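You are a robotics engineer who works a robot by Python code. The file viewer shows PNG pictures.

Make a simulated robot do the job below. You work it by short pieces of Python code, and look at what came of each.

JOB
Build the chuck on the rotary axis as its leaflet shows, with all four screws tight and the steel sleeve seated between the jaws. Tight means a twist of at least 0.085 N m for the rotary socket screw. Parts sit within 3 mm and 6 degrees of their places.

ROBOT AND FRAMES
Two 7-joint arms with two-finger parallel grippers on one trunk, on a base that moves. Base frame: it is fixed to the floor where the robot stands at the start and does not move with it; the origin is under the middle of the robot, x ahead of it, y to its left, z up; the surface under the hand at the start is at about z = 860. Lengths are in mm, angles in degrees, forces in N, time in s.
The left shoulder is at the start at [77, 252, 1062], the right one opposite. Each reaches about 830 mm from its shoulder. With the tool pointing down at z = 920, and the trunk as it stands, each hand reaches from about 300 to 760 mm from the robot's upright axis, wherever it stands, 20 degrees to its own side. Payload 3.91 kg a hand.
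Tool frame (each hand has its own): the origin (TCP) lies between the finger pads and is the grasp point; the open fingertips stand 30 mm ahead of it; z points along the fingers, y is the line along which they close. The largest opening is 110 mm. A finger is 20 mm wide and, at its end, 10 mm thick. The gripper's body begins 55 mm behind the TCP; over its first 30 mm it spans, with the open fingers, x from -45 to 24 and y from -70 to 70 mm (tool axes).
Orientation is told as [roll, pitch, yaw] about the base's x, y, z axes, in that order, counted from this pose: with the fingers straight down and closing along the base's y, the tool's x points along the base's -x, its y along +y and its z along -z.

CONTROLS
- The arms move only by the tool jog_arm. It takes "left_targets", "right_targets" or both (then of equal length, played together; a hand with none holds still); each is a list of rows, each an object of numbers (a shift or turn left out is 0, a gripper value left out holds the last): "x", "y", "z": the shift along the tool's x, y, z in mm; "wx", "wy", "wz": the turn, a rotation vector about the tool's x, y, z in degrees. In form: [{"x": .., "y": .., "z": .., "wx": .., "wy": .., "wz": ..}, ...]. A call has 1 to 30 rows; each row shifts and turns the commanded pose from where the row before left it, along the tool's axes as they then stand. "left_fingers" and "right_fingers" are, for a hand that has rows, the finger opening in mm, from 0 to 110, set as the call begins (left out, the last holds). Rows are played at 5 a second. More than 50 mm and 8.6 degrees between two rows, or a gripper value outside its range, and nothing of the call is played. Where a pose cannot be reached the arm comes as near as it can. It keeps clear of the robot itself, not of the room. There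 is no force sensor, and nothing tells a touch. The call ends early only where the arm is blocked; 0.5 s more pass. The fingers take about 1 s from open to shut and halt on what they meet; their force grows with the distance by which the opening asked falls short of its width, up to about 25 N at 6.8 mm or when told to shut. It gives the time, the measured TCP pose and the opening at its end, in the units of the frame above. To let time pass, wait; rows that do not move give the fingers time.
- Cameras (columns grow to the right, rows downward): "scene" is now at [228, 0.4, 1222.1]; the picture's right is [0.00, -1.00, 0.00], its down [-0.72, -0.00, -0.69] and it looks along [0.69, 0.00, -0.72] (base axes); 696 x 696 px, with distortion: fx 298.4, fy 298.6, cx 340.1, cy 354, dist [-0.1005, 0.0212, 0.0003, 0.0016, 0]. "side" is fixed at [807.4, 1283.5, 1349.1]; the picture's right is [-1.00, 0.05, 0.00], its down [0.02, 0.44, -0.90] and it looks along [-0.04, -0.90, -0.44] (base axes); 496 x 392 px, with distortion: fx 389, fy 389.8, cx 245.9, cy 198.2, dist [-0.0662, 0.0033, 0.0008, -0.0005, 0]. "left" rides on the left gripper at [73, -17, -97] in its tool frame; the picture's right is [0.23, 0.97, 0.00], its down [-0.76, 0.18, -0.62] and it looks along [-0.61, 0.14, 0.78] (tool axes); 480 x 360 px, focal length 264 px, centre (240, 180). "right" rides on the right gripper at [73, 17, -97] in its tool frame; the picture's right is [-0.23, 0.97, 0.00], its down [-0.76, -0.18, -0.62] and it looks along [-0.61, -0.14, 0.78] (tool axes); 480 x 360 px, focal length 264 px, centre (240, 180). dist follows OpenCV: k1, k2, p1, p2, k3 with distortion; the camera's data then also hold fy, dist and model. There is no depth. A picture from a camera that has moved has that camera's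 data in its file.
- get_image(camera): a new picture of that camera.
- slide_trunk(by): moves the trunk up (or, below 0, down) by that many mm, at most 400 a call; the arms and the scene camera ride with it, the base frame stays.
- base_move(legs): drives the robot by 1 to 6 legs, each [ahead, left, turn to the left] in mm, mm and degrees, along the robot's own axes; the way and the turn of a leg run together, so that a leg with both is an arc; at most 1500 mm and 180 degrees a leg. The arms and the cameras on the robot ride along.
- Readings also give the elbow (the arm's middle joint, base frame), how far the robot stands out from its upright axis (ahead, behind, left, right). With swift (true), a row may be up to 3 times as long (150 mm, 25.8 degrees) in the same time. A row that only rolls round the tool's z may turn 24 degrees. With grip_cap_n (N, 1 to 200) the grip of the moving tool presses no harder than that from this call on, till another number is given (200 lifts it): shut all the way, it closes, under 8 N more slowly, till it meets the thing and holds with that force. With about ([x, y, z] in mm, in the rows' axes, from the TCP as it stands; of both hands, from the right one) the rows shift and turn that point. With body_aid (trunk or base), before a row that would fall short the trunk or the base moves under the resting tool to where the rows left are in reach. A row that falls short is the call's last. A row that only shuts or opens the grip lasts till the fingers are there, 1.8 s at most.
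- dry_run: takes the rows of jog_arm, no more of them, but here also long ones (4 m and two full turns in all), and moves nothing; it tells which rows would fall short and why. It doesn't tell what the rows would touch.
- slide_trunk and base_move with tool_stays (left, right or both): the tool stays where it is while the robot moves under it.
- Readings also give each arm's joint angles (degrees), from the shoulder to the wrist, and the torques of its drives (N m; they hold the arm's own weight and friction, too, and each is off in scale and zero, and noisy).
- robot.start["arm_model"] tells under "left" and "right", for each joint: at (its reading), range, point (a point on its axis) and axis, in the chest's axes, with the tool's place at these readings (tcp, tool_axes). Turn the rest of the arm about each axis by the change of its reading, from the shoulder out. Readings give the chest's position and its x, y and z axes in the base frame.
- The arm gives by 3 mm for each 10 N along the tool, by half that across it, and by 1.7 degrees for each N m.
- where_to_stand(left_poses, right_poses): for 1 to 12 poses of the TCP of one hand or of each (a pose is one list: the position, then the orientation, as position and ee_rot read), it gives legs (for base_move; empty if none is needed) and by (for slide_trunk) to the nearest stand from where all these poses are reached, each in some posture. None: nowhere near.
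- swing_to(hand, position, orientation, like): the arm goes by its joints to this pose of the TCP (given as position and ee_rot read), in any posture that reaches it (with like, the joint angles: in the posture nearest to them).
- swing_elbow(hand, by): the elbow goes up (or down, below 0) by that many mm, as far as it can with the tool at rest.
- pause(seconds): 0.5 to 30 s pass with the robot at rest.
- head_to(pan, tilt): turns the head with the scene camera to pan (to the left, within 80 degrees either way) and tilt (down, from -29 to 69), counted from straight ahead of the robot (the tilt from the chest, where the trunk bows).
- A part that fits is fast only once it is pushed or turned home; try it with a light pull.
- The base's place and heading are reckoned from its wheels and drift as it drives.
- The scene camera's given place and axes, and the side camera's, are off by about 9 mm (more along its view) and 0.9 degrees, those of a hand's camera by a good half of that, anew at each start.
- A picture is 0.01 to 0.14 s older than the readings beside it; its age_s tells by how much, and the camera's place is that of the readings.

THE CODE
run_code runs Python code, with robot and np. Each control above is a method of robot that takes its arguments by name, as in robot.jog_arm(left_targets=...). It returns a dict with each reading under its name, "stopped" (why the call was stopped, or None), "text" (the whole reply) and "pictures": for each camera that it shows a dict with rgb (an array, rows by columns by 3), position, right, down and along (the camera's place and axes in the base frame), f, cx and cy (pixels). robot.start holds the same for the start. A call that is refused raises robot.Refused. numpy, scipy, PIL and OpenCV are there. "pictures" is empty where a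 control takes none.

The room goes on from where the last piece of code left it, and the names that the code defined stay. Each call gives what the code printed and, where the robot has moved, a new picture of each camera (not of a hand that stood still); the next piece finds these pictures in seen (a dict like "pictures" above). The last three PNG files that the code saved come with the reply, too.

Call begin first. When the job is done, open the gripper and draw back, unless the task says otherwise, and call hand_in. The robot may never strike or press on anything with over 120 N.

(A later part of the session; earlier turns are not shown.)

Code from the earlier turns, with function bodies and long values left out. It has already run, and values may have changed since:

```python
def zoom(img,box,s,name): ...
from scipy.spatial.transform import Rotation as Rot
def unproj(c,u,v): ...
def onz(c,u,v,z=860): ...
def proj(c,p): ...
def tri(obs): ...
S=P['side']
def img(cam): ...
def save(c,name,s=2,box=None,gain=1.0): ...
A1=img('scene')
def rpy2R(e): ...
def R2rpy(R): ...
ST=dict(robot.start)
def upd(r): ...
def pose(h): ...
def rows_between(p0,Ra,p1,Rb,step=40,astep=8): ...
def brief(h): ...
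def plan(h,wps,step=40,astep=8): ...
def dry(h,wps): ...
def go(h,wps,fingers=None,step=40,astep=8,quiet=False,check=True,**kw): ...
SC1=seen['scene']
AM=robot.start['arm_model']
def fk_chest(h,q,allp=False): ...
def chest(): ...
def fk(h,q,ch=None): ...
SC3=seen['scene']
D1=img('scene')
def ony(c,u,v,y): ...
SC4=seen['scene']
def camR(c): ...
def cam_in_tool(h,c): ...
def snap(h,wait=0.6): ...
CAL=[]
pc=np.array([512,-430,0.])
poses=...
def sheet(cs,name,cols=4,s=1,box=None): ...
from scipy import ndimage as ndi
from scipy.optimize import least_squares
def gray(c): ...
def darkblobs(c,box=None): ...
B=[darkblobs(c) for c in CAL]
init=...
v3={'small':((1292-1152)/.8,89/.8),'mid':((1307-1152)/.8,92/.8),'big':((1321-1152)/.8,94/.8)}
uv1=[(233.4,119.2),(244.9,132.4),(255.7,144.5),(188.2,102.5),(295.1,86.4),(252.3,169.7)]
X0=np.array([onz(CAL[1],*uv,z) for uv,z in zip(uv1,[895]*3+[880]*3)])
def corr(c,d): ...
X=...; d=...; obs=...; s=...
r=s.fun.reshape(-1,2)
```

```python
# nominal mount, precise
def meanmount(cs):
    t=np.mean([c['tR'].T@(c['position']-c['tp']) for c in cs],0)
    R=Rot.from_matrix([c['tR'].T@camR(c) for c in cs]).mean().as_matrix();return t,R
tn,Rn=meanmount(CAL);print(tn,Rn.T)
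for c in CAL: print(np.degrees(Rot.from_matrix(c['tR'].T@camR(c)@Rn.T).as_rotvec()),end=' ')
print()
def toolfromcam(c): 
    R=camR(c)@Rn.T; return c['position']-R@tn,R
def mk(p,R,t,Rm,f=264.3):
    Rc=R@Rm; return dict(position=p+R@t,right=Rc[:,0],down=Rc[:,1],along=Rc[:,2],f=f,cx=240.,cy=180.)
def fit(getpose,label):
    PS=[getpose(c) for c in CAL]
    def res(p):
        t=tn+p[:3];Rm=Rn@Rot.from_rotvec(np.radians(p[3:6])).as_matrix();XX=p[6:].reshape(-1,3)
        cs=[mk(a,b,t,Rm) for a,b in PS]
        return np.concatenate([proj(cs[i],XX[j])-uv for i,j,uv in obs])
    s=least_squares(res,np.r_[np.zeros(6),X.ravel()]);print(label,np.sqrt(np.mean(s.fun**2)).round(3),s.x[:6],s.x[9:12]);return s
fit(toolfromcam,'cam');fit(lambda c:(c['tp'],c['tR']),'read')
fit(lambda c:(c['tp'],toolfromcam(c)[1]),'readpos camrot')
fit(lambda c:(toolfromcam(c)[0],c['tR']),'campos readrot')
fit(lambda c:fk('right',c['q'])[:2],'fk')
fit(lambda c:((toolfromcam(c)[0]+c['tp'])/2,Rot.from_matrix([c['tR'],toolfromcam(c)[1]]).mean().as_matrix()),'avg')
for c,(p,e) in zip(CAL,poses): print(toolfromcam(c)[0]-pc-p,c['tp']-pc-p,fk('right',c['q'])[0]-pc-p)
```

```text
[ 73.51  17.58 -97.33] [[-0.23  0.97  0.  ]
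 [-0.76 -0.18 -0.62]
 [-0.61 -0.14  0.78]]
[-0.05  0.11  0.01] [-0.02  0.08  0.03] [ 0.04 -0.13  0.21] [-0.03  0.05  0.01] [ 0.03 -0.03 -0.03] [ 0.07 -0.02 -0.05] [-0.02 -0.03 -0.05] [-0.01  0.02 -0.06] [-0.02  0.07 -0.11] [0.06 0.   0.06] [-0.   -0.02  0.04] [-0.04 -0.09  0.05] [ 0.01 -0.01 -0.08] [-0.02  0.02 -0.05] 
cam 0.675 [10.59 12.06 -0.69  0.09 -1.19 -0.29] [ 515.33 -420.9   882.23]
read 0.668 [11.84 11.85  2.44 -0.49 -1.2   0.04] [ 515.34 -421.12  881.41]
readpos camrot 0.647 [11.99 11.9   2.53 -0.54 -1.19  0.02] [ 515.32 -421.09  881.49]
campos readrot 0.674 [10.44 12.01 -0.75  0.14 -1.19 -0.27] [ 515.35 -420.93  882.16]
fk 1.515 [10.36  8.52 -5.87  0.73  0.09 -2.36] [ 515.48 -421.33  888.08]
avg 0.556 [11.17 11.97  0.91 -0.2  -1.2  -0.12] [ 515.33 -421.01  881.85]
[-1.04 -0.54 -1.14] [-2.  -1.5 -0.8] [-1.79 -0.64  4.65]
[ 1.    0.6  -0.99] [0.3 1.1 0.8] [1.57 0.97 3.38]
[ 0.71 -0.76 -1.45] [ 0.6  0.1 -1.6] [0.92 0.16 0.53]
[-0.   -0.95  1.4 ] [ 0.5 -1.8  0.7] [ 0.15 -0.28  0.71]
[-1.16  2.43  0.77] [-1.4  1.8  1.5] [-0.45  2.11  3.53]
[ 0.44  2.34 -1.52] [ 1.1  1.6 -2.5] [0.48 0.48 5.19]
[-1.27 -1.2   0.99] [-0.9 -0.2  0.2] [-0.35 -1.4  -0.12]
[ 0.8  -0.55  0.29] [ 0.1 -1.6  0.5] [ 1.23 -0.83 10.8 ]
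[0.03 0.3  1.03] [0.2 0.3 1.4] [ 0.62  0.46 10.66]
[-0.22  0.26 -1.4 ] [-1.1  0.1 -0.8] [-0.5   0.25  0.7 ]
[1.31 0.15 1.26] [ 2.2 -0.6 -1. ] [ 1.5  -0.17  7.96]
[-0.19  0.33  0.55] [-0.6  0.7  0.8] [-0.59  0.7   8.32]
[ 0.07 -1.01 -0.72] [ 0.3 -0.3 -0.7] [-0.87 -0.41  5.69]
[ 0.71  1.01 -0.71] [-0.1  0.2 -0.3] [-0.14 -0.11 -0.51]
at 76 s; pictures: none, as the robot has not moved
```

```python
CMD={}
def sync(h):
    CMD[h]=pose(h)
def apply_rows(p,R,rows):
    for r in rows:
        p=p+R@np.array([r.get('x',0),r.get('y',0),r.get('z',0)]);R=R@Rot.from_rotvec(np.radians([r.get('wx',0),r.get('wy',0),r.get('wz',0)])).as_matrix()
    return p,R
def plan(h,wps,step=40,astep=8):
    p,R=CMD[h];rows=[]
    for w in wps:
        p1=np.array(w[0],float);R1=R if (len(w)<2 or w[1] is None) else (rpy2R(w[1]) if np.ndim(w[1])==1 else w[1])
        rows+=rows_between(p,R,p1,R1,step,astep);p,R=p1,R1
    return rows
def err(h):
    p,R=pose(h);return p-CMD[h][0],np.degrees(Rot.from_matrix(R@CMD[h][1].T).as_rotvec())
def brief(h):
    e=err(h)
    print(h,'cmd',CMD[h][0].round(1),R2rpy(CMD[h][1]).round(1),'err',e[0].round(1),e[1].round(1),'grip',ST[h+'_grip_width'],'q',np.round(ST[h+'_joint angles']).astype(int),'elb',np.round(ST[h+'_elbow']).astype(int),ST['stopped'] or '')
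def play(h,rows,fingers=None,**kw):
    for i in range(0,len(rows),30):
        a={h+'_targets':rows[i:i+30]}
        if fingers is not None: a[h+'_fingers']=fingers
        r=upd(robot.jog_arm(**a,**kw))
        CMD[h]=apply_rows(*CMD[h],rows[i:i+30])
        if r['stopped'] or 'out of reach' in r['text']:
            print('STOPPED',r['stopped'],[l for l in r['text'].split('\n') if 'reach' in l or 'block' in l]);sync(h);raise RuntimeError('stopped')
    return r
def go(h,wps,fingers=None,step=40,astep=8,quiet=False,check=True,**kw):
    rows=plan(h,wps,step,astep)
    if check:
        rr=rows if len(rows)<=30 else plan(h,wps,step=100,astep=20)
        t=robot.dry_run(**{h+'_targets':rr[:30]})['text']
        if 'every row is in reach' not in t:
            print('NOT MOVED:',t); raise RuntimeError('reach')
    r=play(h,rows,fingers,**kw)
    if not quiet or np.linalg.norm(err(h)[0])>4: brief(h)
    return r
def snap(h,wait=0.6):
    if wait: upd(robot.pause(seconds=wait))
    c=dict(img(h)); c['tp'],c['tR']=pose(h); c['q']=list(ST[h+'_joint angles']); c['hand']=h; c['grip']=ST[h+'_grip_width'];c['cp'],c['cR']=CMD[h];c['chest']=chest()
    return c
sync('right');sync('left')
CAL1=CAL;obs1=obs;CAL=[]
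poses2=[((0,0,950),(0,0,0)),((10,0,950),(0,0,0)),((0,0,950),(0,0,0)),((0,0,1000),(0,0,0)),((0,0,930),(0,0,0)),((0,0,930),(0,0,40)),((20,20,960),(0,0,-40)),((0,0,930),(0,0,-90)),((0,0,980),(0,0,-135)),((0,0,930),(0,0,-180)),((0,0,930),(0,0,-110)),((-10,-20,970),(0,0,-60)),
 ((-30,0,950),(0,-25,0)),((-10,30,950),(-15,-15,0)),((-10,-40,950),(20,-10,0)),((-20,0,955),(0,10,0)),((0,0,950),(0,0,0))]
for p,e in poses2:
    go('right',[(pc+np.array(p)+[3,9,0],list(e))],quiet=True)
    c=snap('right');CAL.append(c)
    print(len(CAL)-1,c['tp']-c['cp'],toolfromcam(c)[0]-c['cp'],err('right')[1],c['chest'][0])
```

```text
0 [0.3 1.1 0.4] [0.76 0.66 0.08] [0.1 0.3 0.2] [ 100.6 -201.7 1110.4]
1 [0.2 0.2 0.3] [-1.03 -0.33 -0.11] [-0.   0.4  0.2] [ 100.6 -201.8 1110.3]
2 [ 0.6 -0.8  0.2] [ 0.47 -0.56  1.24] [-0.   0.4  0.2] [ 100.6 -201.7 1110.3]
3 [ 0.3 -0.9 -0.4] [0.34 0.21 0.21] [-0.   0.4  0.2] [ 100.6 -201.8 1110.3]
4 [-0.3 -0.2  0.1] [-0.86 -0.11  0.02] [-0.   0.4  0.2] [ 100.1 -201.  1112. ]
5 [-0.8  0.5  0.2] [ 1.14  1.33 -0.28] [ 0.1   0.35 -0.  ] [ 100.4 -202.5 1109.8]
6 [0.3 0.8 0.5] [-0.19  0.42  1.29] [0.27 0.17 0.3 ] [ 101.2 -202.4 1106.9]
7 [-0.5 -1.1  0.2] [-1.12  0.09  1.97] [0.3 0.2 0.2] [ 101.1 -202.6 1110.4]
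8 [ 0.4 -0.1  0.1] [-3.06 -0.53  0.72] [ 0.   -0.14  0.1 ] [ 101.1 -202.6 1110.4]
9 [ 0.7  0.3 -0.9] [-0.15  1.62 -0.23] [-0.   0.3  0.1] [ 100.3 -202.1 1114.4]
10 [ 1.2 -0.3  0.7] [-0.96 -0.35  0.21] [0.13 0.06 0.1 ] [ 100.3 -202.1 1114.3]
11 [ 1.  -0.5 -0.5] [ 0.71 -0.34 -0.41] [0.28 0.51 0.1 ] [ 101.1 -202.8 1110.2]
12 [ 0.5 -2.1 -0.7] [-0.4   0.56  0.96] [0.09 0.3  0.24] [ 101.1 -202.8 1109.9]
13 [-0.7  0.2 -0.7] [-0.58  0.3   0.88] [-0.1   0.1   0.47] [ 101.4 -201.8 1107.1]
14 [-0.3  1.8 -0.8] [ 0.87  0.23 -0.16] [0.3  0.1  0.05] [ 101.4 -201.6 1107.1]
15 [ 0.1 -1.3 -0.3] [ 0.42 -1.12  0.55] [0.1  0.1  0.38] [ 101.3 -202.6 1109.9]
16 [ 1.1 -1.2  0.4] [ 0.69 -0.52 -0.35] [0.4 0.3 0.4] [ 101.4 -202.6 1109.9]
at 109 s; pictures: scene, right, side
```

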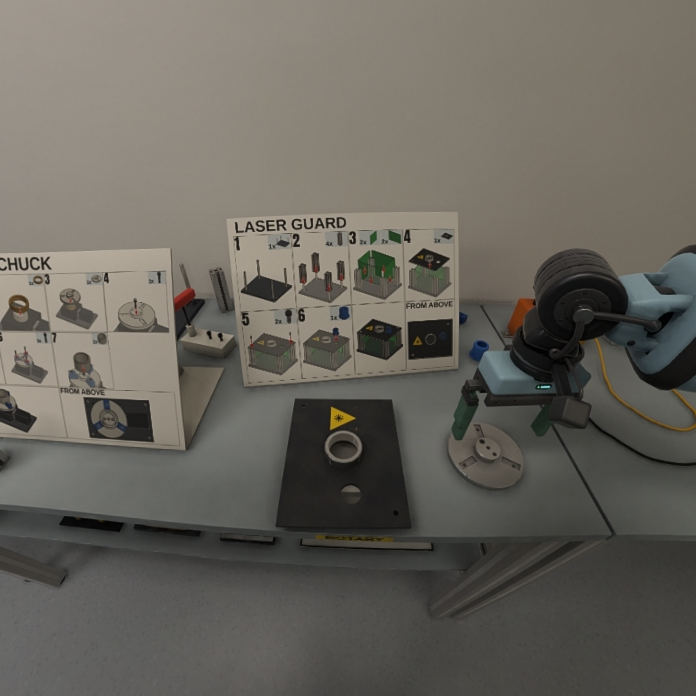

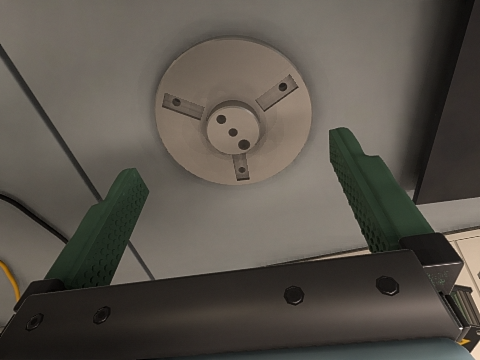

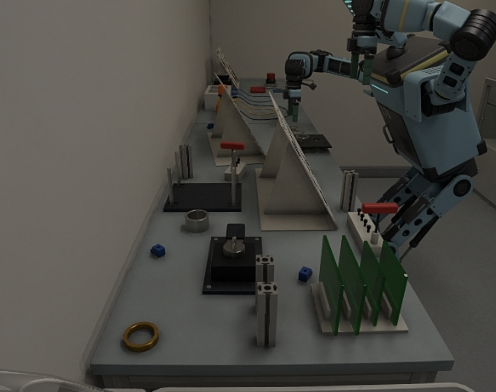

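```python
B=[darkblobs(c) for c in CAL]
obs=[]
for i,c in enumerate(CAL):
    cc=corr(c,d);pr=np.array([proj(cc,x) for x in X]);best=None;thr=3
    for b in B[i]:
        s=b[:2]-pr[1]
        if np.linalg.norm(s)>12: continue
        D=np.linalg.norm(B[i][None,:,:2]-(pr+s)[:,None],axis=2).min(1);sc=np.minimum(D,thr).sum()
        if best is None or sc<best[0]: best=(sc,s)
    if best is None: print('none',i);continue
    D=np.linalg.norm(B[i][None,:,:2]-(pr+best[1])[:,None],axis=2)
    for j in range(6):
        if D[j].min()<thr: obs.append((i,j,B[i][D[j].argmin(),:2]))
print(len(obs))
for i in (0,2,16): print(i,[o[2] for o in obs if o[0]==i][:3])
fit(toolfromcam,'cam');fit(lambda c:(c['tp'],c['tR']),'read')
fit(lambda c:((toolfromcam(c)[0]+c['tp'])/2,c['tR']),'avg')
fit(lambda c:(c['cp'],c['tR']),'cmdpos readrot')
fit(lambda c:fk('right',c['q'],c['chest'])[:2],'fk')
s=fit(lambda c:(c['cp'],c['cR']),'cmd')
r=s.fun.reshape(-1,2)
for i in range(len(CAL)): 
    m=[k for k,o in enumerate(obs) if o[0]==i];print(i,len(m),r[m].mean(0),r[m].std(0), fk('right',CAL[i]['q'],CAL[i]['chest'])[0]-CAL[i]['cp'])
```

```text
none 11
89
0 [array([219.65, 118.95]), array([231.48, 131.99]), array([242.59, 144.22])]
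2 [array([221.08, 118.53]), array([232.92, 131.62]), array([243.97, 143.83])]
16 [array([220.82, 118.9 ]), array([232.61, 132.  ]), array([243.64, 144.28])]
cam 0.824 [ 9.31  8.83  0.72  0.65 -0.2  -1.32] [ 514.73 -420.71  882.06]
read 0.865 [10.74  6.94  2.65 -0.34  0.2  -0.82] [ 515.61 -421.57  882.41]
avg 0.652 [ 9.78  7.89  2.14  0.12 -0.06 -0.91] [ 515.2  -421.16  882.37]
cmdpos readrot 0.406 [ 9.91  9.88  2.98 -0.29 -0.87  0.  ] [ 515.4  -421.25  882.16]
fk 0.622 [ 9.03  7.15  1.79  0.19  0.03 -1.04] [ 515.42 -421.6   883.21]
cmd 0.44 [ 9.97  9.5   2.63 -0.1  -0.69 -0.12] [ 515.58 -421.28  881.63]
0 6 [ 0.89 -0.04] [0.07 0.03] [0.   0.98 0.01]
1 5 [0.37 0.11] [0.03 0.05] [-0.13  0.45 -0.47]
2 6 [-0.51  0.35] [0.09 0.05] [ 0.17 -0.51 -0.48]
3 6 [-0.55 -0.16] [0.11 0.08] [ 0.44 -0.7  -0.89]
4 5 [-0.71 -0.71] [0.11 0.09] [-0.77  0.7   0.47]
5 6 [ 0.58 -0.11] [0.12 0.22] [-0.93 -0.4   0.62]
6 5 [0.58 0.09] [0.15 0.18] [ 0.21  0.04 -0.52]
7 5 [-0.56  0.45] [0.14 0.12] [-0.43 -1.07 -0.72]
8 6 [ 0.14 -0.36] [0.05 0.2 ] [ 0.17 -0.74 -1.05]
9 6 [-0.09 -0.16] [0.09 0.19] [ 0.54 -0.53  0.19]
10 6 [-0.05 -0.04] [0.07 0.2 ] [ 0.21 -0.41  0.37]
code26:24: RuntimeWarning: Mean of empty slice.
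  m=[k for k,o in enumerate(obs) if o[0]==i];print(i,len(m),r[m].mean(0),r[m].std(0), fk('right',CAL[i]['q'],CAL[i]['chest'])[0]-CAL[i]['cp'])
numpy/_core/_methods.py:136: RuntimeWarning: invalid value encountered in divide
  ret = um.true_divide(
numpy/_core/_methods.py:222: RuntimeWarning: Degrees of freedom <= 0 for slice
  ret = _var(a, axis=axis, dtype=dtype, out=out, ddof=ddof,
numpy/_core/_methods.py:180: RuntimeWarning: invalid value encountered in divide
  arrmean = um.true_divide(arrmean, div, out=arrmean,
numpy/_core/_methods.py:211: RuntimeWarning: invalid value encountered in divide
  ret = um.true_divide(
11 0 [nan nan] [nan nan] [ 0.65 -1.13  0.14]
12 4 [-0.82 -0.73] [0.07 0.08] [ 0.53 -1.42  0.37]
13 5 [-0.1   0.17] [0.1  0.14] [0.29 0.08 0.67]
14 6 [0.48 0.58] [0.09 0.19] [ 0.6   0.73 -0.46]
15 6 [0.15 0.36] [0.1  0.07] [ 0.63 -1.21  0.48]
16 6 [-0.16 -0.03] [0.15 0.08] [ 0.92 -1.13  0.53]
at 109 s; pictures: none, as the robot has not moved
```

```python
def grip(h,w,n=1,**kw):
    r=play(h,[dict(x=0.)]*n,fingers=w,**kw);return ST[h+'_grip_width']
go('right',[([600,-480,1000],[0,0,0])])
FG=[]
for w in (110,80,50,20,6,0):
    grip('right',w);c=snap('right');FG.append(c);print(w,c['grip'])
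sheet(FG,'a.png',2,2.6,(90,100,390,280))
grip('right',60)
```

```text
right cmd [ 600. -480. 1000.] [0. 0. 0.] err [ 0.4 -1.  -1.2] [0.4 0.5 0.6] grip 109.9 q [ 132   45  -93   90  -81   96 -136] elb [ 364 -672 1155] 
110 109.9
80 79.9
50 50.2
20 19.8
6 6.0
0 0.0
at 118 s; pictures: scene, right, side, a.png
```

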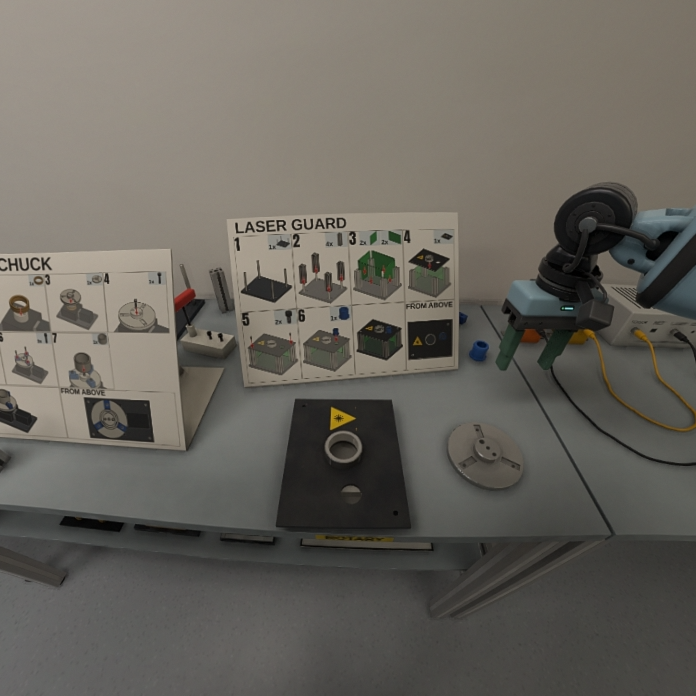

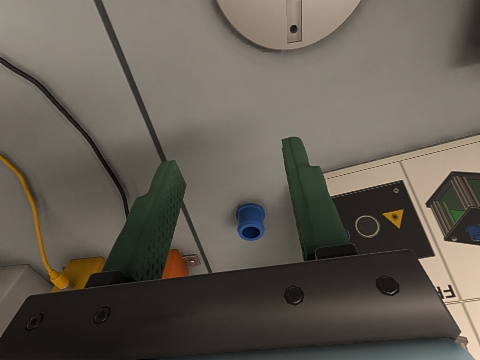

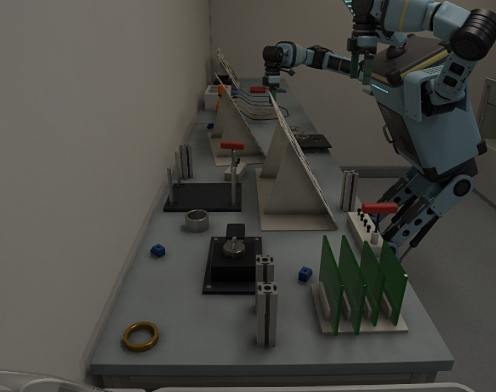

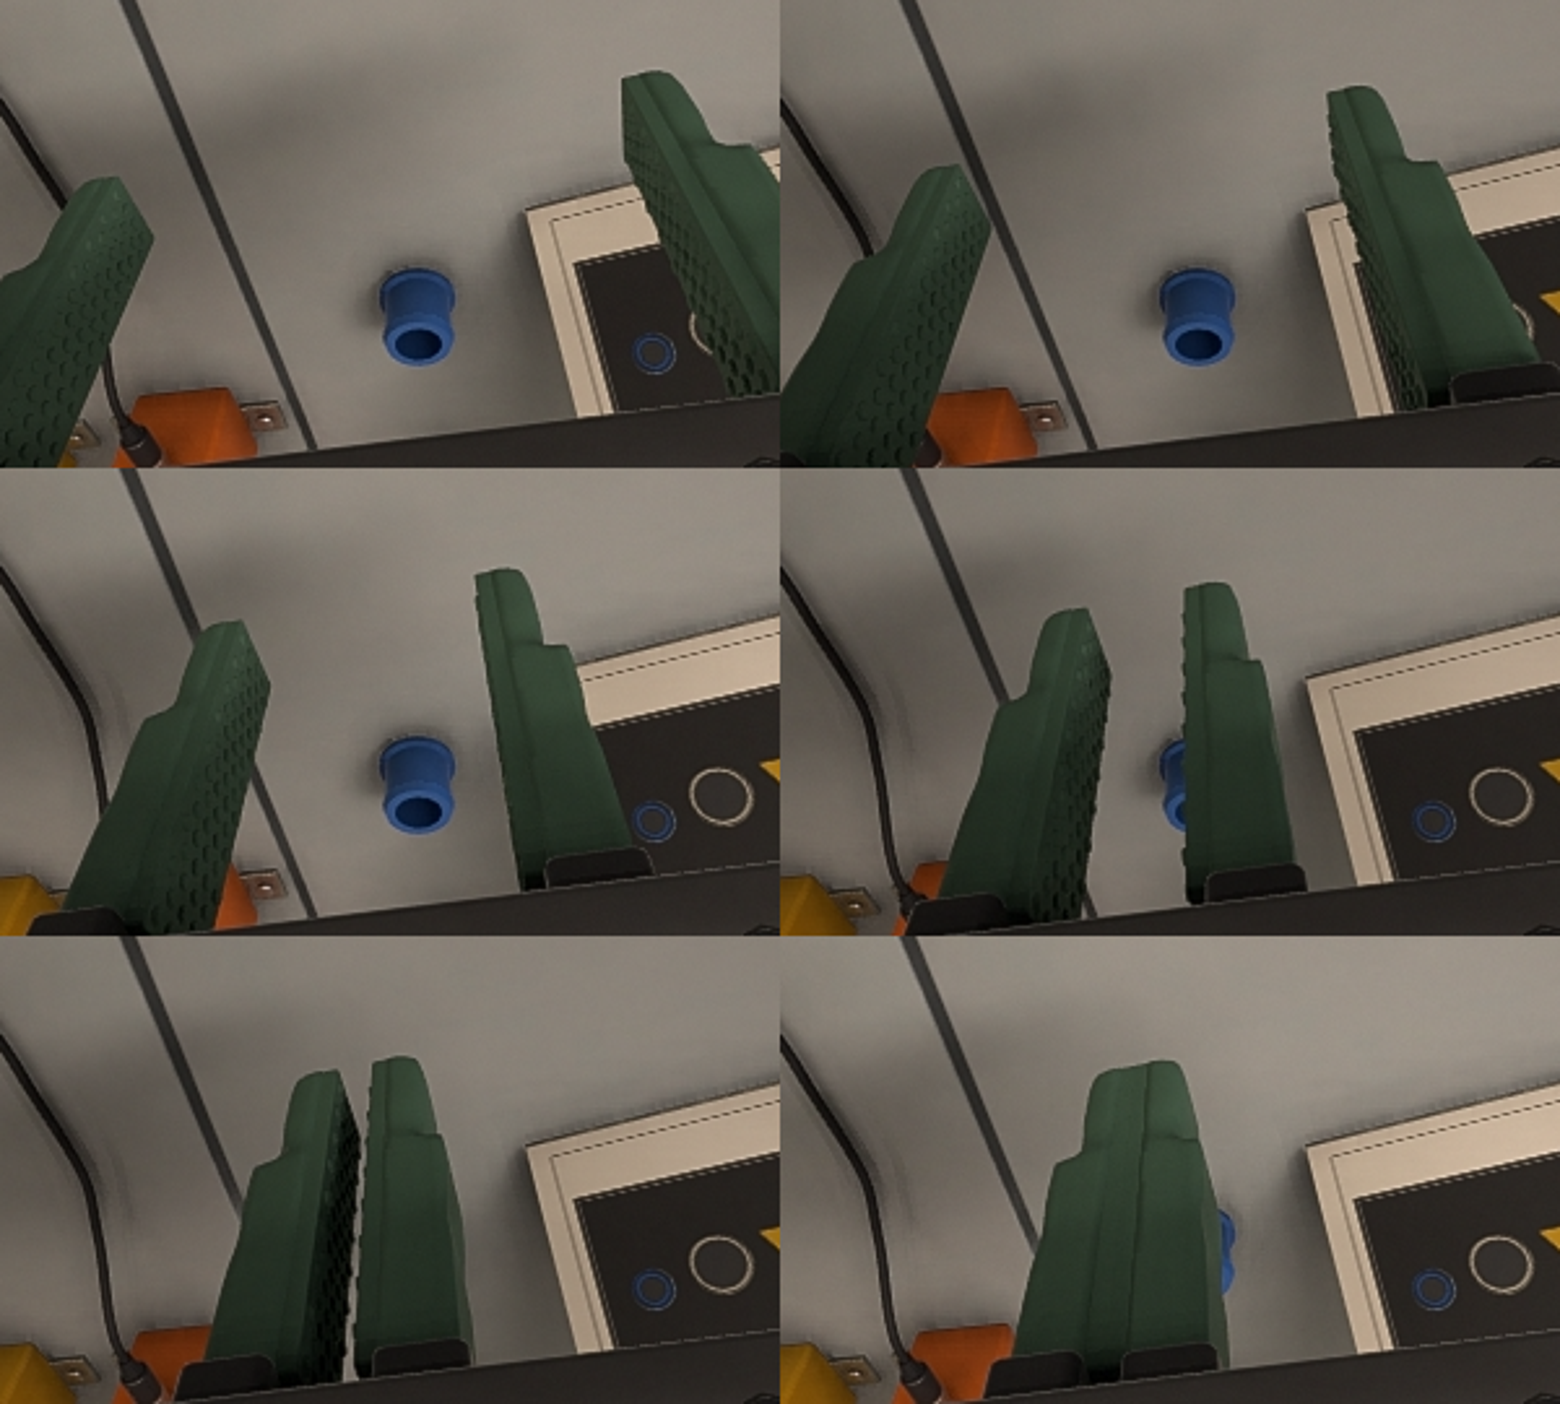

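```python
def sh(X,Y): return np.array([90+(X%780)/2.6-.5,100+(Y%468)/2.6-.5])
FP=[(1,-1,110,119,177),(1,-1,80,960,165),(1,-1,50.2,241,620),(1,-1,19.8,1087,608),(1,-1,6,338,1070),
(-1,-1,110,154,238),(-1,-1,80,991,226),(-1,-1,50.2,270,685),(-1,-1,19.8,1111,674),(-1,-1,6,360,1137),
(1,1,110,622,78),(1,1,80,1327,93),(1,1,50.2,475,575),(1,1,19.8,1185,589),(1,1,6,373,1062),(-1,1,110,624,158)]
def bestpose(c):
    pk,Rk=fk(c['hand'],c['q'],c['chest'])[:2]
    return c['cp'],c['cR']
allv=CAL+CAL1; allobs=obs+[(i+len(CAL),j,uv) for i,j,uv in obs1]
pri=[(c['cp']*0.7+0.15*c['tp']+0.15*toolfromcam(c)[0],c['tR'],0.3) for c in CAL]+[((c['tp']+toolfromcam(c)[0])/2,c['tR'],0.5) for c in CAL1]
N=len(allv)
def res(p):
    t=tn+p[:3];Rm=Rn@Rot.from_rotvec(np.radians(p[3:6])).as_matrix();fa,fb,fc=p[6:9];XX=p[9:27].reshape(-1,3);E=p[27:].reshape(N,6)
    cs=[mk(a+e[:3],Rot.from_rotvec(np.radians(e[3:])).as_matrix()@b,t,Rm) for (a,b,_),e in zip(pri,E)]
    r=[(proj(cs[i],XX[j])-uv)/0.15 for i,j,uv in allobs]
    c0=mk(np.zeros(3),np.eye(3),t,Rm)
    r+=[(proj(c0,[sx*fa,sy*(w/2+fb),fc])-sh(a,b))/0.6 for sx,sy,w,a,b in FP]
    r+=[np.r_[e[:3]/s_,e[3:]/0.12] for (a,b,s_),e in zip(pri,E)]
    r+=[[(fc-30)/0.5]]
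    return np.concatenate(r)
s=least_squares(res,np.r_[10,10,1,0,-1,0,10,0,30,X.ravel(),np.zeros(6*N)],loss='soft_l1',f_scale=2)
cov=np.linalg.inv(s.jac.T@s.jac);print(s.x[:9],np.sqrt(np.diag(cov))[:9]);print(s.x[9:27].reshape(-1,3))
n=2*len(allobs);print(np.sqrt(np.mean(s.fun[:n]**2)),s.fun[n:n+32].reshape(-1,2)*0.6)
MOUNT={'right':(tn+s.x[:3],Rn@Rot.from_rotvec(np.radians(s.x[3:6])).as_matrix())}
XP=s.x[9:27].reshape(-1,3);E=s.x[27:].reshape(N,6);print(E[:17].std(0),E[17:].std(0))
```

```text
[10.8   9.62  1.29 -0.07 -0.61 -0.41  9.46  0.95 29.97] [0.32 0.29 0.54 0.08 0.1  0.11 0.12 0.12 0.38]
[[ 503.92 -426.57  881.73]
 [ 515.19 -421.18  881.69]
 [ 526.45 -415.71  881.65]
 [ 490.88 -456.6   867.64]
 [ 496.51 -382.42  867.53]
 [ 558.03 -424.37  867.49]]
0.4214924963859148 [[-0.45 -0.21]
 [-0.43 -0.15]
 [ 0.14  0.18]
 [ 0.02 -0.11]
 [-0.18 -0.09]
 [ 0.05 -0.11]
 [ 0.18  0.59]
 [ 0.01  0.04]
 [ 0.17  0.07]
 [-0.04  0.05]
 [-0.19  0.24]
 [-0.02  0.04]
 [ 0.09  0.01]
 [-0.24 -0.08]
 [-0.02  0.35]
 [-0.13 -1.45]]
[0.24 0.17 0.1  0.04 0.06 0.04] [0.4  0.5  0.38 0.06 0.04 0.04]
at 118 s; pictures: none, as the robot has not moved
```

```python
def cal(c,contact=False):
    h=c['hand']; pc_=c['position']-c['tR']@NOM[h]
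    p=(c['tp']+pc_)/2 if contact else c['cp']*0.7+0.15*c['tp']+0.15*pc_
    o=mk(p,c['tR'],*MOUNT[h]);o['rgb']=c['rgb'];o['P']=p;o['R']=c['tR'];o['raw']=c;return o
NOM={'right':tn,'left':tn*[1,-1,1]}
def look(h='right',wait=0.6,contact=False): return cal(snap(h,wait),contact)
np.set_printoptions(precision=1,suppress=True)
print('sink FR',tri([(SC3,163,449),(SC4,72,537),(D1,112,308),(SC1,72,403)]))
print('sink FL',tri([(SC3,10,388),(A1,0,316)]), onz(SC3,10,388,860))
print('post1',tri([(SC3,267,325),(SC4,187,384),(D1,200,177),(SC1,231.5,275),(S,264.5,259.5)]))
print('post2',tri([(SC3,242,322),(SC4,156,383),(D1,170.5,176.5),(SC1,199.5,271.5),(S,267.5,287.5)]))
print('pane back R',tri([(SC4,199,427),(D1,215.5,209),(SC1,236.5,306),(S,324.5,236)]))
print('pane front R',tri([(SC4,157,484),(D1,192,246),(SC1,190,342)]))
print('pane front L',tri([(SC4,103,477),(D1,143,246),(SC1,130,334)]))
print('tap top',tri([(SC1,78,139),(SC4,20,252)]))
print('tap base',tri([(SC1,151,264),(SC4,100,349),(D1,100,165)]))
print('key near',tri([(SC1,250,387),(SC4,226,527),(D1,249.5,270)]),'far',tri([(SC1,271,349),(SC4,237,485),(D1,255,242)]))
for a,b,c_ in [((301.5,413),(270,526),(283,283)),((361.5,423.5),(319,529),(323.5,284))]: print('screw',tri([(SC1,*a),(SC4,*b),(D1,*c_)]))
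print('leaf TL',tri([(SC1,371,206),(SC4,307,346),(D1,310.5,114)]),'BL',tri([(SC1,349,406),(SC4,309,504),(D1,313,273)]))
```

```text
sink FR (array([424.8, 878.6, 890.8]), [array([  1.6, -19. ]), array([-13.2,  16.4]), array([8.1, 4. ]), array([2.2, 7.2])])
sink FL (array([ 508. , 1595.7,  786.5]), [array([-1. ,  2.2]), array([ 1.3, -1.7])]) [ 471.5 1469.4  860. ]
post1 (array([751.6, 742.3, 969.1]), [array([-0.7,  0.2]), array([ 0.8, -0.8]), array([-0.9,  1.6]), array([0.4, 0.4]), array([-1.3, -2. ])])
post2 (array([753.7, 817.5, 971.1]), [array([-0.4, -0.2]), array([ 0.4, -1.3]), array([-1.2,  2.6]), array([0.9, 0.7]), array([-1.2, -2.4])])
pane back R (array([634.2, 675.8, 969.5]), [array([-0.9, -0.1]), array([0.1, 1.1]), array([-0.3,  0.6]), array([-1.4, -1.4])])
pane front R (array([512.7, 693. , 983.4]), [array([ 3.6, -1.1]), array([0.1, 0.6]), array([-3.9, -0.7])])
pane front L (array([520.1, 800.3, 980.4]), [array([ 0.8, -0.4]), array([0.1, 1.1]), array([-0.6, -1.2])])
tap top (array([ 924.2, 1166. , 1218.9]), [array([6.4, 0.7]), array([-7. ,  0.7])])
tap base (array([ 993.3, 1171.7,  874.8]), [array([ 0.5, -1. ]), array([-0.5, -0.4]), array([0.5, 1.6])])
key near (array([451.8, 569.3, 978.9]), [array([-0.1, -1.2]), array([-0.4, -0.1]), array([0.5, 0.9])]) far (array([511.8, 564.2, 989.4]), [array([-0.9, -0.8]), array([-0.1, -0.3]), array([0.8, 0.7])])
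screw (array([480.7, 521.4, 905.2]), [array([-0.9, -0.5]), array([-0.3, -0.1]), array([0.9, 0.4])])
screw (array([475.9, 437.4, 907.6]), [array([-1.4, -0.6]), array([0.5, 0.1]), array([0.5, 0.2])])
leaf TL (array([ 681.5,  457. , 1130.5]), [array([-0.1, -0.8]), array([-0. , -0.5]), array([0.2, 1.3])]) BL (array([531.3, 462. , 875.3]), [array([-1. , -1.1]), array([-0.6,  0. ]), array([1.3, 0.7])])
at 118 s; pictures: none, as the robot has not moved
```

```python
go('right',[([450,-440,1200],[0,0,0])],fingers=80)
def drive_to(x,y,hd=0,legs=None):
    bx,by,bh=ST['robot x, y, heading'];a=np.radians(bh)
    dx,dy=x-bx,y-by
    leg=[float(np.cos(a)*dx+np.sin(a)*dy),float(-np.sin(a)*dx+np.cos(a)*dy),0.]
    L=[leg]
    if abs(hd-bh)>0.4: L.append([0.,0.,float(hd-bh)])
    r=upd(robot.base_move(legs=L)); upd(robot.pause(seconds=2)); sync('left');sync('right')
    print('base',ST['robot x, y, heading'],r['stopped'],'chest',ST['chest position'])
drive_to(45,930)
drive_to(220,930)
brief('right');brief('left')
```

```text
right cmd [ 450. -440. 1200.] [0. 0. 0.] err [ 0.6 -1.6  0.8] [-0.2  0.2  0.4] grip 80.0 q [ 155   46  -82  103  -56  116 -115] elb [ 317 -677 1242] 
base [61.9, 954.7, -1.6] None chest [113.4, 951.0, 1108.7]
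base [206.6, 928.6, -1.4] stopped in leg 1: the robot was blocked (the scanner: something stands in the base's way); the commanded pose is now the measured one chest [258.1, 928.4, 1105.7]
right cmd [ 603.8  684.1 1200.1] [-0.2  0.4 -0.5] err [0. 0. 0.] [0. 0. 0.] grip 80.0 q [ 155   46  -82  103  -56  116 -115] elb [ 466  451 1244] 
left cmd [ 568.5 1216.3 1191.9] [ 0.   0.2 -1.4] err [0. 0. 0.] [0. 0. 0.] grip 109.8 q [  17  128   48  113  -43  100 -132] elb [ 359 1428 1308]
at 141 s; pictures: scene, right, left, side
```

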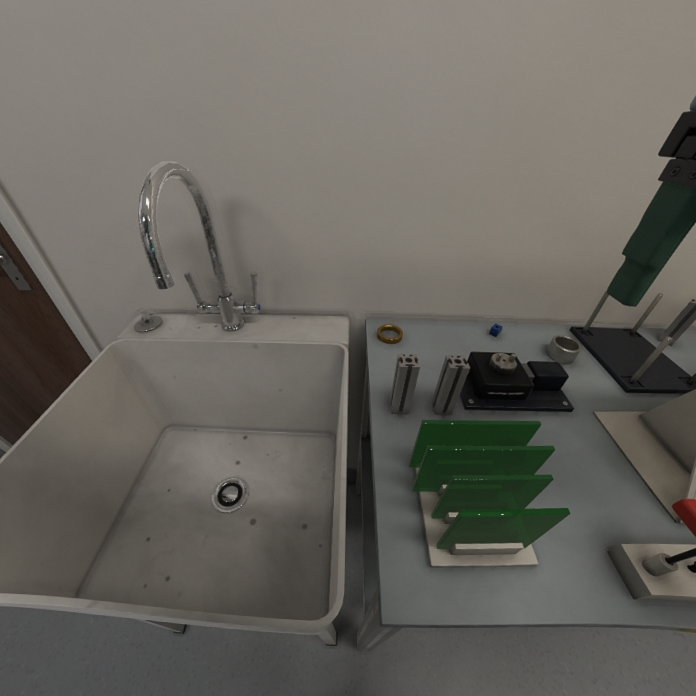

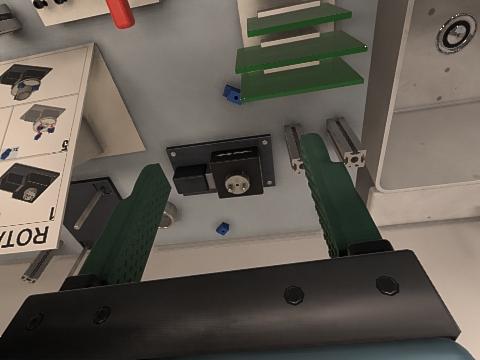

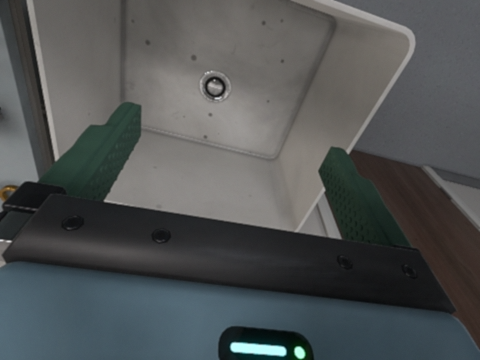

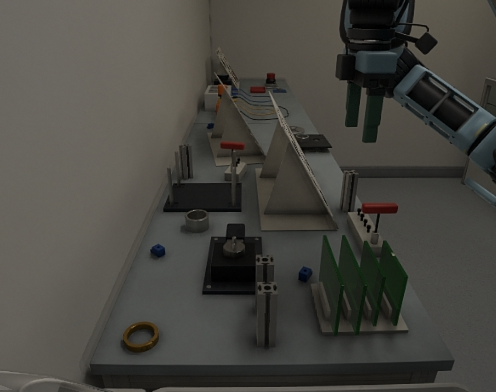

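```python
print(ST['text'])
c=look('right');SC6=img('scene')
print('spindle',onz(c,237.5,184,924),onz(SC6,503.5,359,924))
print('jawA',onz(c,222,229,877),onz(SC6,496,327.5,877))
print('jawB',onz(c,231,94,879))
print('post2',onz(c,354,159.5,971),onz(SC6,408,359,971))
print('ring',onz(SC6,390,332,869))
print('corner',onz(SC6,382,624,860),'sink',onz(SC6,0,604,860),onz(SC6,320,630,860))
print('legs',onz(SC6,365,648,0),onz(SC6,330,644,0),onz(SC6,178,632,0))
```

```text
time_s: 140.7
left_position: [568.5, 1216.3, 1191.9]
left_ee_rot: [0.0, 0.2, -1.4]
left_grip_width: 109.8
left_joint angles: [17.3, 127.8, 48.3, 112.6, -43.1, 99.7, -132.4]
left_joint torques: [8.26, 7.66, 5.4, -4.65, 0.03, 0.02, 0.0]
left_elbow: [359.0, 1428.3, 1308.5]
right_position: [603.8, 684.1, 1200.1]
right_ee_rot: [-0.2, 0.4, -0.5]
right_grip_width: 80.0
right_joint angles: [154.7, 46.4, -81.6, 103.0, -56.1, 115.5, -114.8]
right_joint torques: [13.38, -2.92, 6.78, -3.54, -0.02, 0.08, 0.05]
right_elbow: [466.4, 451.2, 1244.2]
trunk travel left (down, up): [-362.0, 153.0]
robot x, y, heading: [206.6, 928.6, -1.4]
stands out: [456.0, 303.0, 581.0, 543.0]
chest position: [258.1, 928.4, 1105.7]
chest axes: [[0.8661, -0.0232, -0.4993], [0.0268, 0.9996, 0.0], [0.4991, -0.0134, 0.8664]]
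head pan, tilt: [0.0, 40.0]
spindle [812.8 629.8 924. ] [816.1 617.7 924. ]
jawA [975.3 550.  877. ] [981.2 542.5 877. ]
jawB [665.2 654.6 879. ]
post2 [768.9 818.  971. ] [767.6 811.3 971. ]
ring [978.9 795.1 869. ]
corner [465.9 879.3 860. ] sink [ 483.5 1311.7  860. ] [462.6 945.4 860. ]
legs [487.1 845.7   0. ] [500.1 956.7   0. ] [ 529.3 1458.9    0. ]
at 141 s; pictures: scene, side
```

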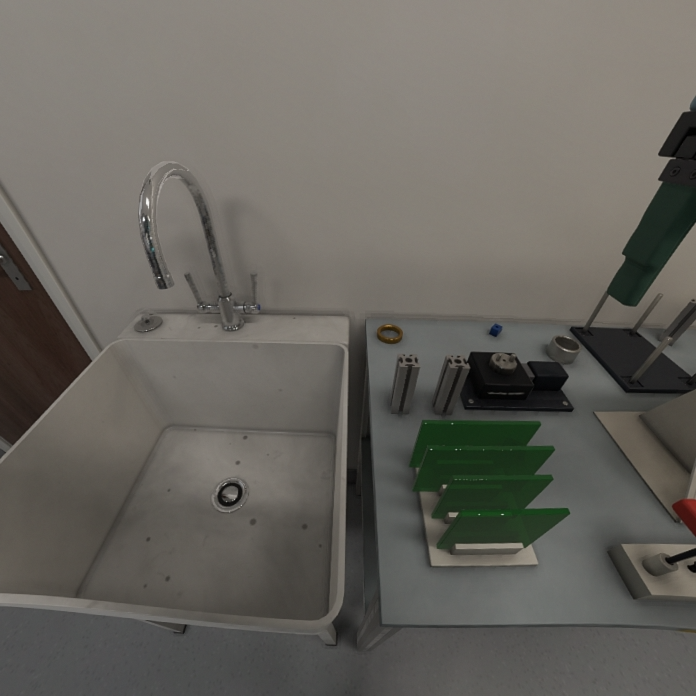

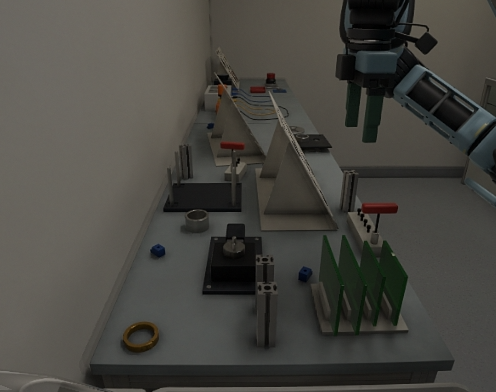

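```python
OFF=np.array([10.,-2,0])
def boxd(P,lo,hi):
    return np.linalg.norm(np.maximum(np.maximum(np.array(lo)-P,P-np.array(hi)),0),axis=1)
def quadpts(a,b,c,d,n=45):
    s,t=np.meshgrid(np.linspace(0,1,n),np.linspace(0,1,n));s=s.reshape(-1,1);t=t.reshape(-1,1)
    a,b,c,d=map(np.array,(a,b,c,d));return (1-t)*((1-s)*a+s*b)+t*((1-s)*d+s*c)
from scipy.spatial import cKDTree
LF1=cKDTree(np.vstack([quadpts((524,37,860),(524,464,860),(686,462,1132),(680,37,1125)),quadpts((530,420,860),(730,420,860),(660,420,1080),(660,420,1080))]))
LF2=cKDTree(quadpts((666,-15,860),(715,-453,860),(872,-433,1125),(822,-5,1125)))
BOX={'post1':((735,725,860),(769,759,973)),'post2':((737,800,860),(771,834,973)),'panes':((508,672,860),(640,840,985)),'key':((438,555,960),(528,578,992)),'post3':((472,347,860),(508,383,972)),
 'wall':((1028,-3000,0),(1200,3000,3000)),'tap':((800,1090,860),(1030,1260,1235)),'rods':((750,170,860),(1020,385,975)),'orange':((810,-690,860),(900,-600,1030)),'bush':((742,-522,860),(778,-488,895))}
def armpts(h,q,ch=None,w=None):
    p,R,pts,_=fk(h,q,ch);out=[]
    for nm,a,b,r in(('upper',pts[1],pts[3],62),('fore',pts[3],pts[5],62),('wrist',pts[5],p-R[:,2]*110,48)):
        for s in np.linspace(0,1,9): out.append((nm,a+(b-a)*s,r))
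    sy=1 if h=='right' else -1
    out.append(('cam',p+R@[85,22*sy,-102],28))
    for x in(-37,16):
        for y in(-66,-30,0,30,66):
            for z in(-63,-95): out.append(('body',p+R@[x,y,z],9))
    w=ST[h+'_grip_width'] if w is None else w
    for s in(-1,1):
        for z,r in((24,8),(10,9),(-10,12),(-35,14)): out.append(('finger',p+R@[0,s*(w/2+r*0.7),z],r))
    return out
def clear(h,q=None,ch=None,w=None,skip=()):
    o=armpts(h,ST[h+'_joint angles'] if q is None else q,ch,w);Pp=np.array([x[1] for x in o])-OFF;r=np.array([x[2] for x in o]);res={}
    D={'leaf1':LF1.query(Pp)[0],'leaf2':LF2.query(Pp)[0]}
    for k,(lo,hi) in BOX.items(): D[k]=boxd(Pp,lo,hi)
    for k,dd in D.items():
        if k in skip: continue
        i=np.argmin(dd-r);res[k]=(round(float(dd[i]-r[i])),o[i][0])
    return res
def ikstep(h,q,p,R,ch=None,it=8):
    q=np.array(q,float);rg=np.array(AM[h]['range'])
    for _ in range(it):
        pp,RR,pts,ax=fk(h,q,ch);e=np.r_[p-pp,200*Rot.from_matrix(R@RR.T).as_rotvec()]
        if np.linalg.norm(e)<0.3: break
        J=np.array([np.r_[np.cross(ax[i],pp-pts[i]),200*ax[i]] for i in range(7)]).T
        dq=np.degrees(J.T@np.linalg.solve(J@J.T+25*np.eye(6),e))
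        lock=((q+dq<rg[:,0])|(q+dq>rg[:,1]))
        if lock.any():
            J[:,lock]=0;dq=np.degrees(J.T@np.linalg.solve(J@J.T+25*np.eye(6),e))
        q=np.clip(q+dq,rg[:,0],rg[:,1])
    return q,np.linalg.norm(e)
def predict(h,wps,w=None,skip=(),show=True):
    rows=plan(h,wps,20,8);p,R=CMD[h];q=ST[h+'_joint angles'];worst={}
    for r in rows:
        p,R=apply_rows(p,R,[r]);q,e=ikstep(h,q,p,R)
        for k,v in clear(h,q,w=w,skip=skip).items():
            if k not in worst or v[0]<worst[k][0]: worst[k]=v
    near={k:v for k,v in worst.items() if v[0]<60}
    if show: print('pred q',np.round(q).astype(int),'elb',fk(h,q)[2][3].round(),'ikerr',round(e,1),near)
    return near
def safe(h,wps,fingers=None,minc=12,skip=(),**kw):
    near=predict(h,wps,w=fingers,skip=skip,show=False)
    bad={k:v for k,v in near.items() if v[0]<minc}
    if bad: print('TOO NEAR',bad);raise RuntimeError('near')
    r=go(h,wps,fingers,**kw)
    n={k:v for k,v in clear(h,skip=skip).items() if v[0]<35}
    if n: print('  near now',n)
    return r
print(clear('right'));print(clear('left'))
predict('right',[([700,680,1150],[0,0,0]),([790,630,1050],[0,0,0]),([812,630,980],[0,0,0])])
dry('right',[([700,680,1150],[0,0,0]),([790,630,1050],[0,0,0]),([812,630,980],[0,0,0])])
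```

```text
{'leaf1': (187, 'fore'), 'leaf2': (531, 'upper'), 'post1': (238, 'finger'), 'post2': (248, 'finger'), 'panes': (181, 'finger'), 'key': (129, 'upper'), 'post3': (211, 'upper'), 'wall': (371, 'fore'), 'tap': (370, 'body'), 'rods': (341, 'upper'), 'orange': (1068, 'upper'), 'bush': (980, 'upper')}
{'leaf1': (694, 'finger'), 'leaf2': (1175, 'body'), 'post1': (468, 'finger'), 'post2': (409, 'finger'), 'panes': (357, 'finger'), 'key': (573, 'upper'), 'post3': (771, 'upper'), 'wall': (407, 'fore'), 'tap': (196, 'body'), 'rods': (810, 'finger'), 'orange': (1767, 'finger'), 'bush': (1668, 'finger')}
pred q [ 130   38  -93   73  -83   95 -147] elb [ 540.  487. 1141.] ikerr 0.0 {'leaf1': (36, 'fore'), 'post1': (46, 'finger')}
every row is in reach
at 141 s; pictures: scene, side
```

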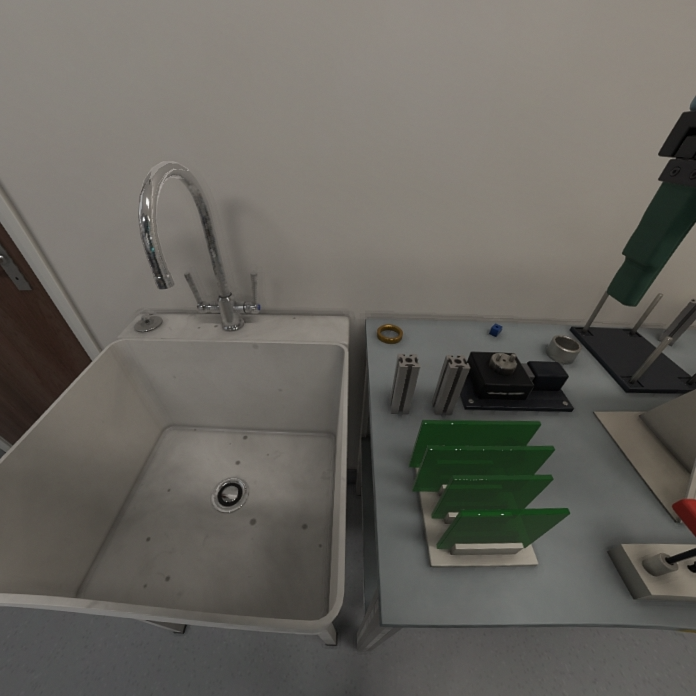

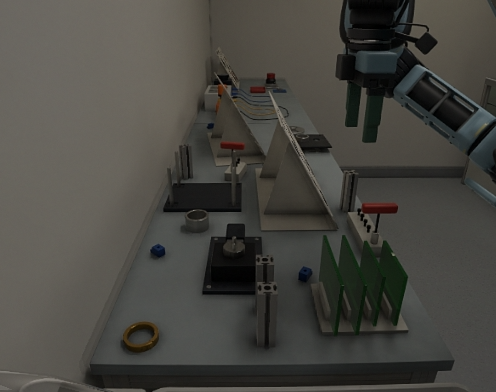

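```python
def drive_to(x,y,hd=None):
    bx,by,bh=ST['robot x, y, heading'];a=np.radians(bh)
    dx,dy=x-bx,y-by
    L=[]
    if np.hypot(dx,dy)>2: L.append([float(np.cos(a)*dx+np.sin(a)*dy),float(-np.sin(a)*dx+np.cos(a)*dy),0.])
    if hd is not None and abs(hd-bh)>0.6: L.append([0.,0.,float(hd-bh)])
    r=upd(robot.base_move(legs=L)); upd(robot.pause(seconds=2)); sync('left');sync('right')
    print('base',ST['robot x, y, heading'],r['stopped'],'chest',ST['chest position'])
drive_to(180,950,30)
upd(robot.head_to(pan=-50,tilt=35))
brief('right');print(clear('right'))
predict('right',[([720,720,1150],[0,0,0]),([790,630,1050],[0,0,0]),([812,630,980],[0,0,0])])
```

```text
base [175.1, 952.7, 31.1] None chest [223.4, 980.4, 1107.6]
right cmd [ 645.9  960.4 1199.9] [-0.2  0.3 32.3] err [0.  0.1 0. ] [ 0.   0.1 -0. ] grip 80.0 q [ 155   46  -82  103  -56  116 -115] elb [ 656  694 1244] 
{'leaf1': (197, 'upper'), 'leaf2': (667, 'upper'), 'post1': (220, 'upper'), 'post2': (227, 'finger'), 'panes': (106, 'upper'), 'key': (165, 'upper'), 'post3': (342, 'upper'), 'wall': (316, 'body'), 'tap': (162, 'body'), 'rods': (360, 'upper'), 'orange': (1258, 'upper'), 'bush': (1173, 'upper')}
pred q [  71   98  -35   96  -83   96 -147] elb [ 539.  489. 1137.] ikerr 0.0 {'leaf1': (37, 'fore'), 'post1': (46, 'finger'), 'key': (48, 'upper')}
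at 147 s; pictures: scene, right, left, side
```

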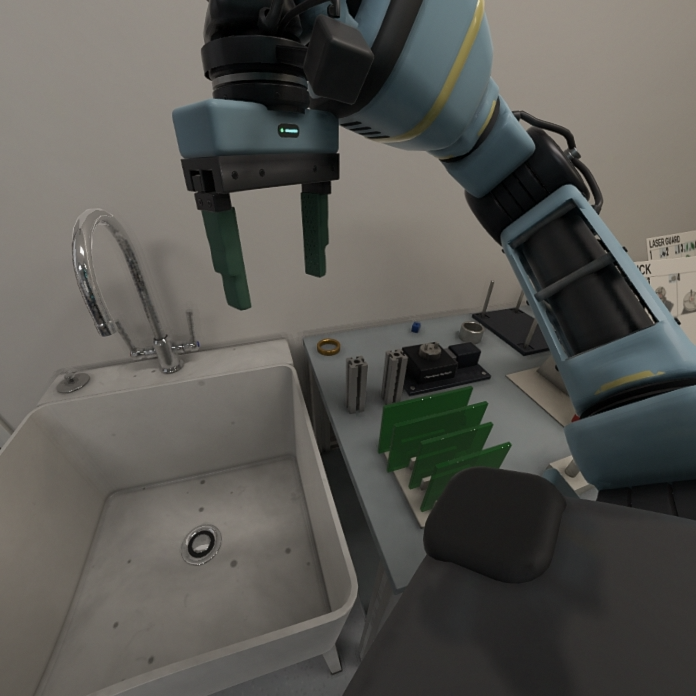

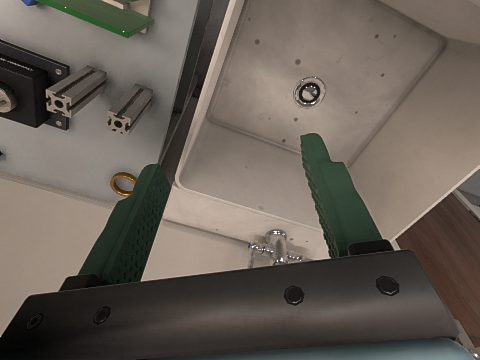

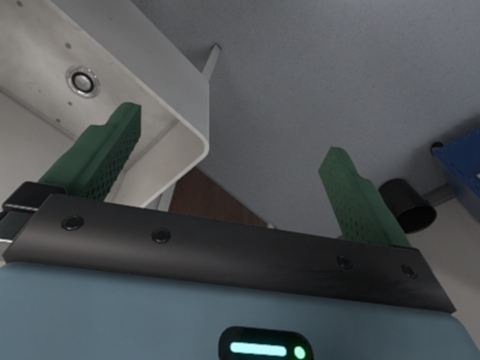

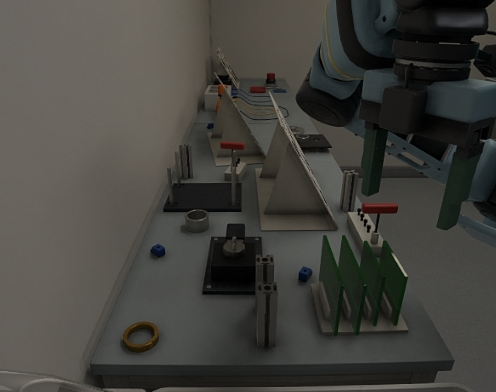

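```python
c=look('right');print('post2',onz(c,116.5,123,971),'post1',onz(c,58,104,971),'ring',onz(c,124,184,869))
safe('right',[([760,780,1120],[0,0,0])]);print(clear('right'))
safe('right',[([800,660,1060],[0,0,0])]);print(clear('right'))
```

```text
post2 [769.2 828.8 971. ] post1 [766.9 755.4 971. ] ring [975.  816.6 869. ]
right cmd [ 760.  780. 1120.] [0. 0. 0.] err [-0.6 -0.3  0.3] [-0.   0.4 -0. ] grip 80.0 q [ 161   75 -101  103  -72  116 -118] elb [ 606  552 1170] 
{'leaf1': (70, 'upper'), 'leaf2': (539, 'upper'), 'post1': (116, 'finger'), 'post2': (116, 'finger'), 'panes': (90, 'upper'), 'key': (100, 'upper'), 'post3': (215, 'upper'), 'wall': (215, 'fore'), 'tap': (233, 'body'), 'rods': (237, 'upper'), 'orange': (1120, 'upper'), 'bush': (1025, 'upper')}
right cmd [ 800.  660. 1060.] [ 0.  0. -0.] err [ 1.1 -0.  -0.7] [-0.  -0.1  0. ] grip 80.0 q [ 163   89 -108   96  -86  115 -140] elb [ 569  506 1118] 
{'leaf1': (45, 'fore'), 'leaf2': (501, 'upper'), 'post1': (62, 'finger'), 'post2': (106, 'finger'), 'panes': (75, 'upper'), 'key': (59, 'upper'), 'post3': (137, 'upper'), 'wall': (175, 'fore'), 'tap': (353, 'body'), 'rods': (206, 'fore'), 'orange': (1077, 'upper'), 'bush': (975, 'upper')}
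at 151 s; pictures: scene, right, side
```

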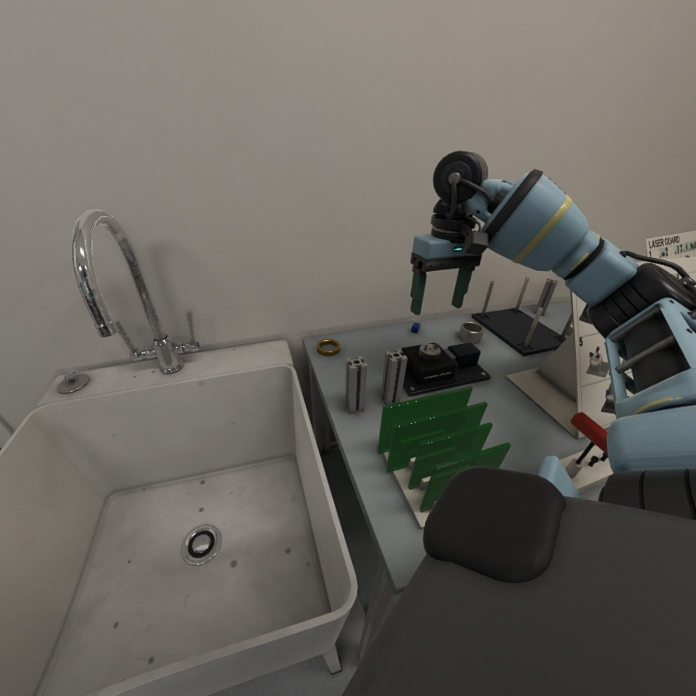

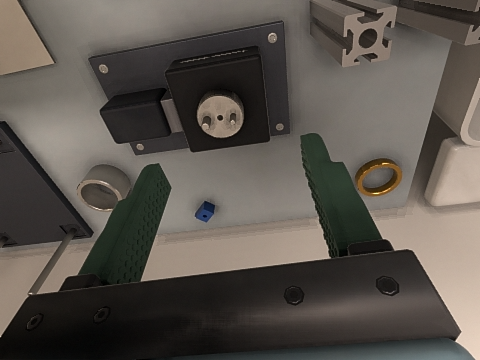

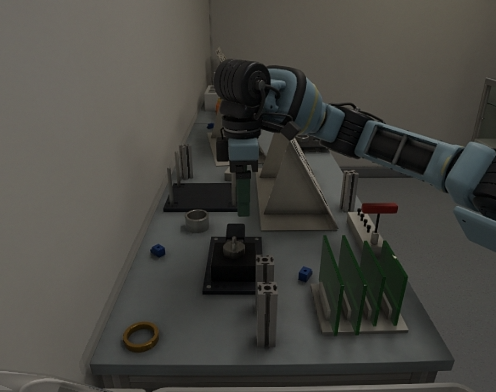

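```python
OFF=np.array([14.,12,0])
r=upd(robot.swing_elbow(hand='right',by=130));print(r['stopped']);brief('right');print(clear('right'))
predict('right',[([812,640,980],[0,0,0])])
```

```text
None
right cmd [ 800.  660. 1060.] [ 0.  0. -0.] err [ 1.   0.3 -0.5] [-0.  -0.1  0. ] grip 80.0 q [ 163   88 -108   96  -86  115 -140] elb [ 569  506 1118] 
{'leaf1': (39, 'fore'), 'leaf2': (490, 'upper'), 'post1': (65, 'finger'), 'post2': (117, 'finger'), 'panes': (80, 'upper'), 'key': (58, 'upper'), 'post3': (128, 'upper'), 'wall': (179, 'fore'), 'tap': (366, 'body'), 'rods': (202, 'fore'), 'orange': (1065, 'upper'), 'bush': (962, 'upper')}
pred q [ 158   94 -114   97  -91  104 -145] elb [ 552.  493. 1093.] ikerr 0.0 {'leaf1': (21, 'fore'), 'post1': (44, 'finger'), 'key': (41, 'upper')}
at 152 s; pictures: scene, side
```

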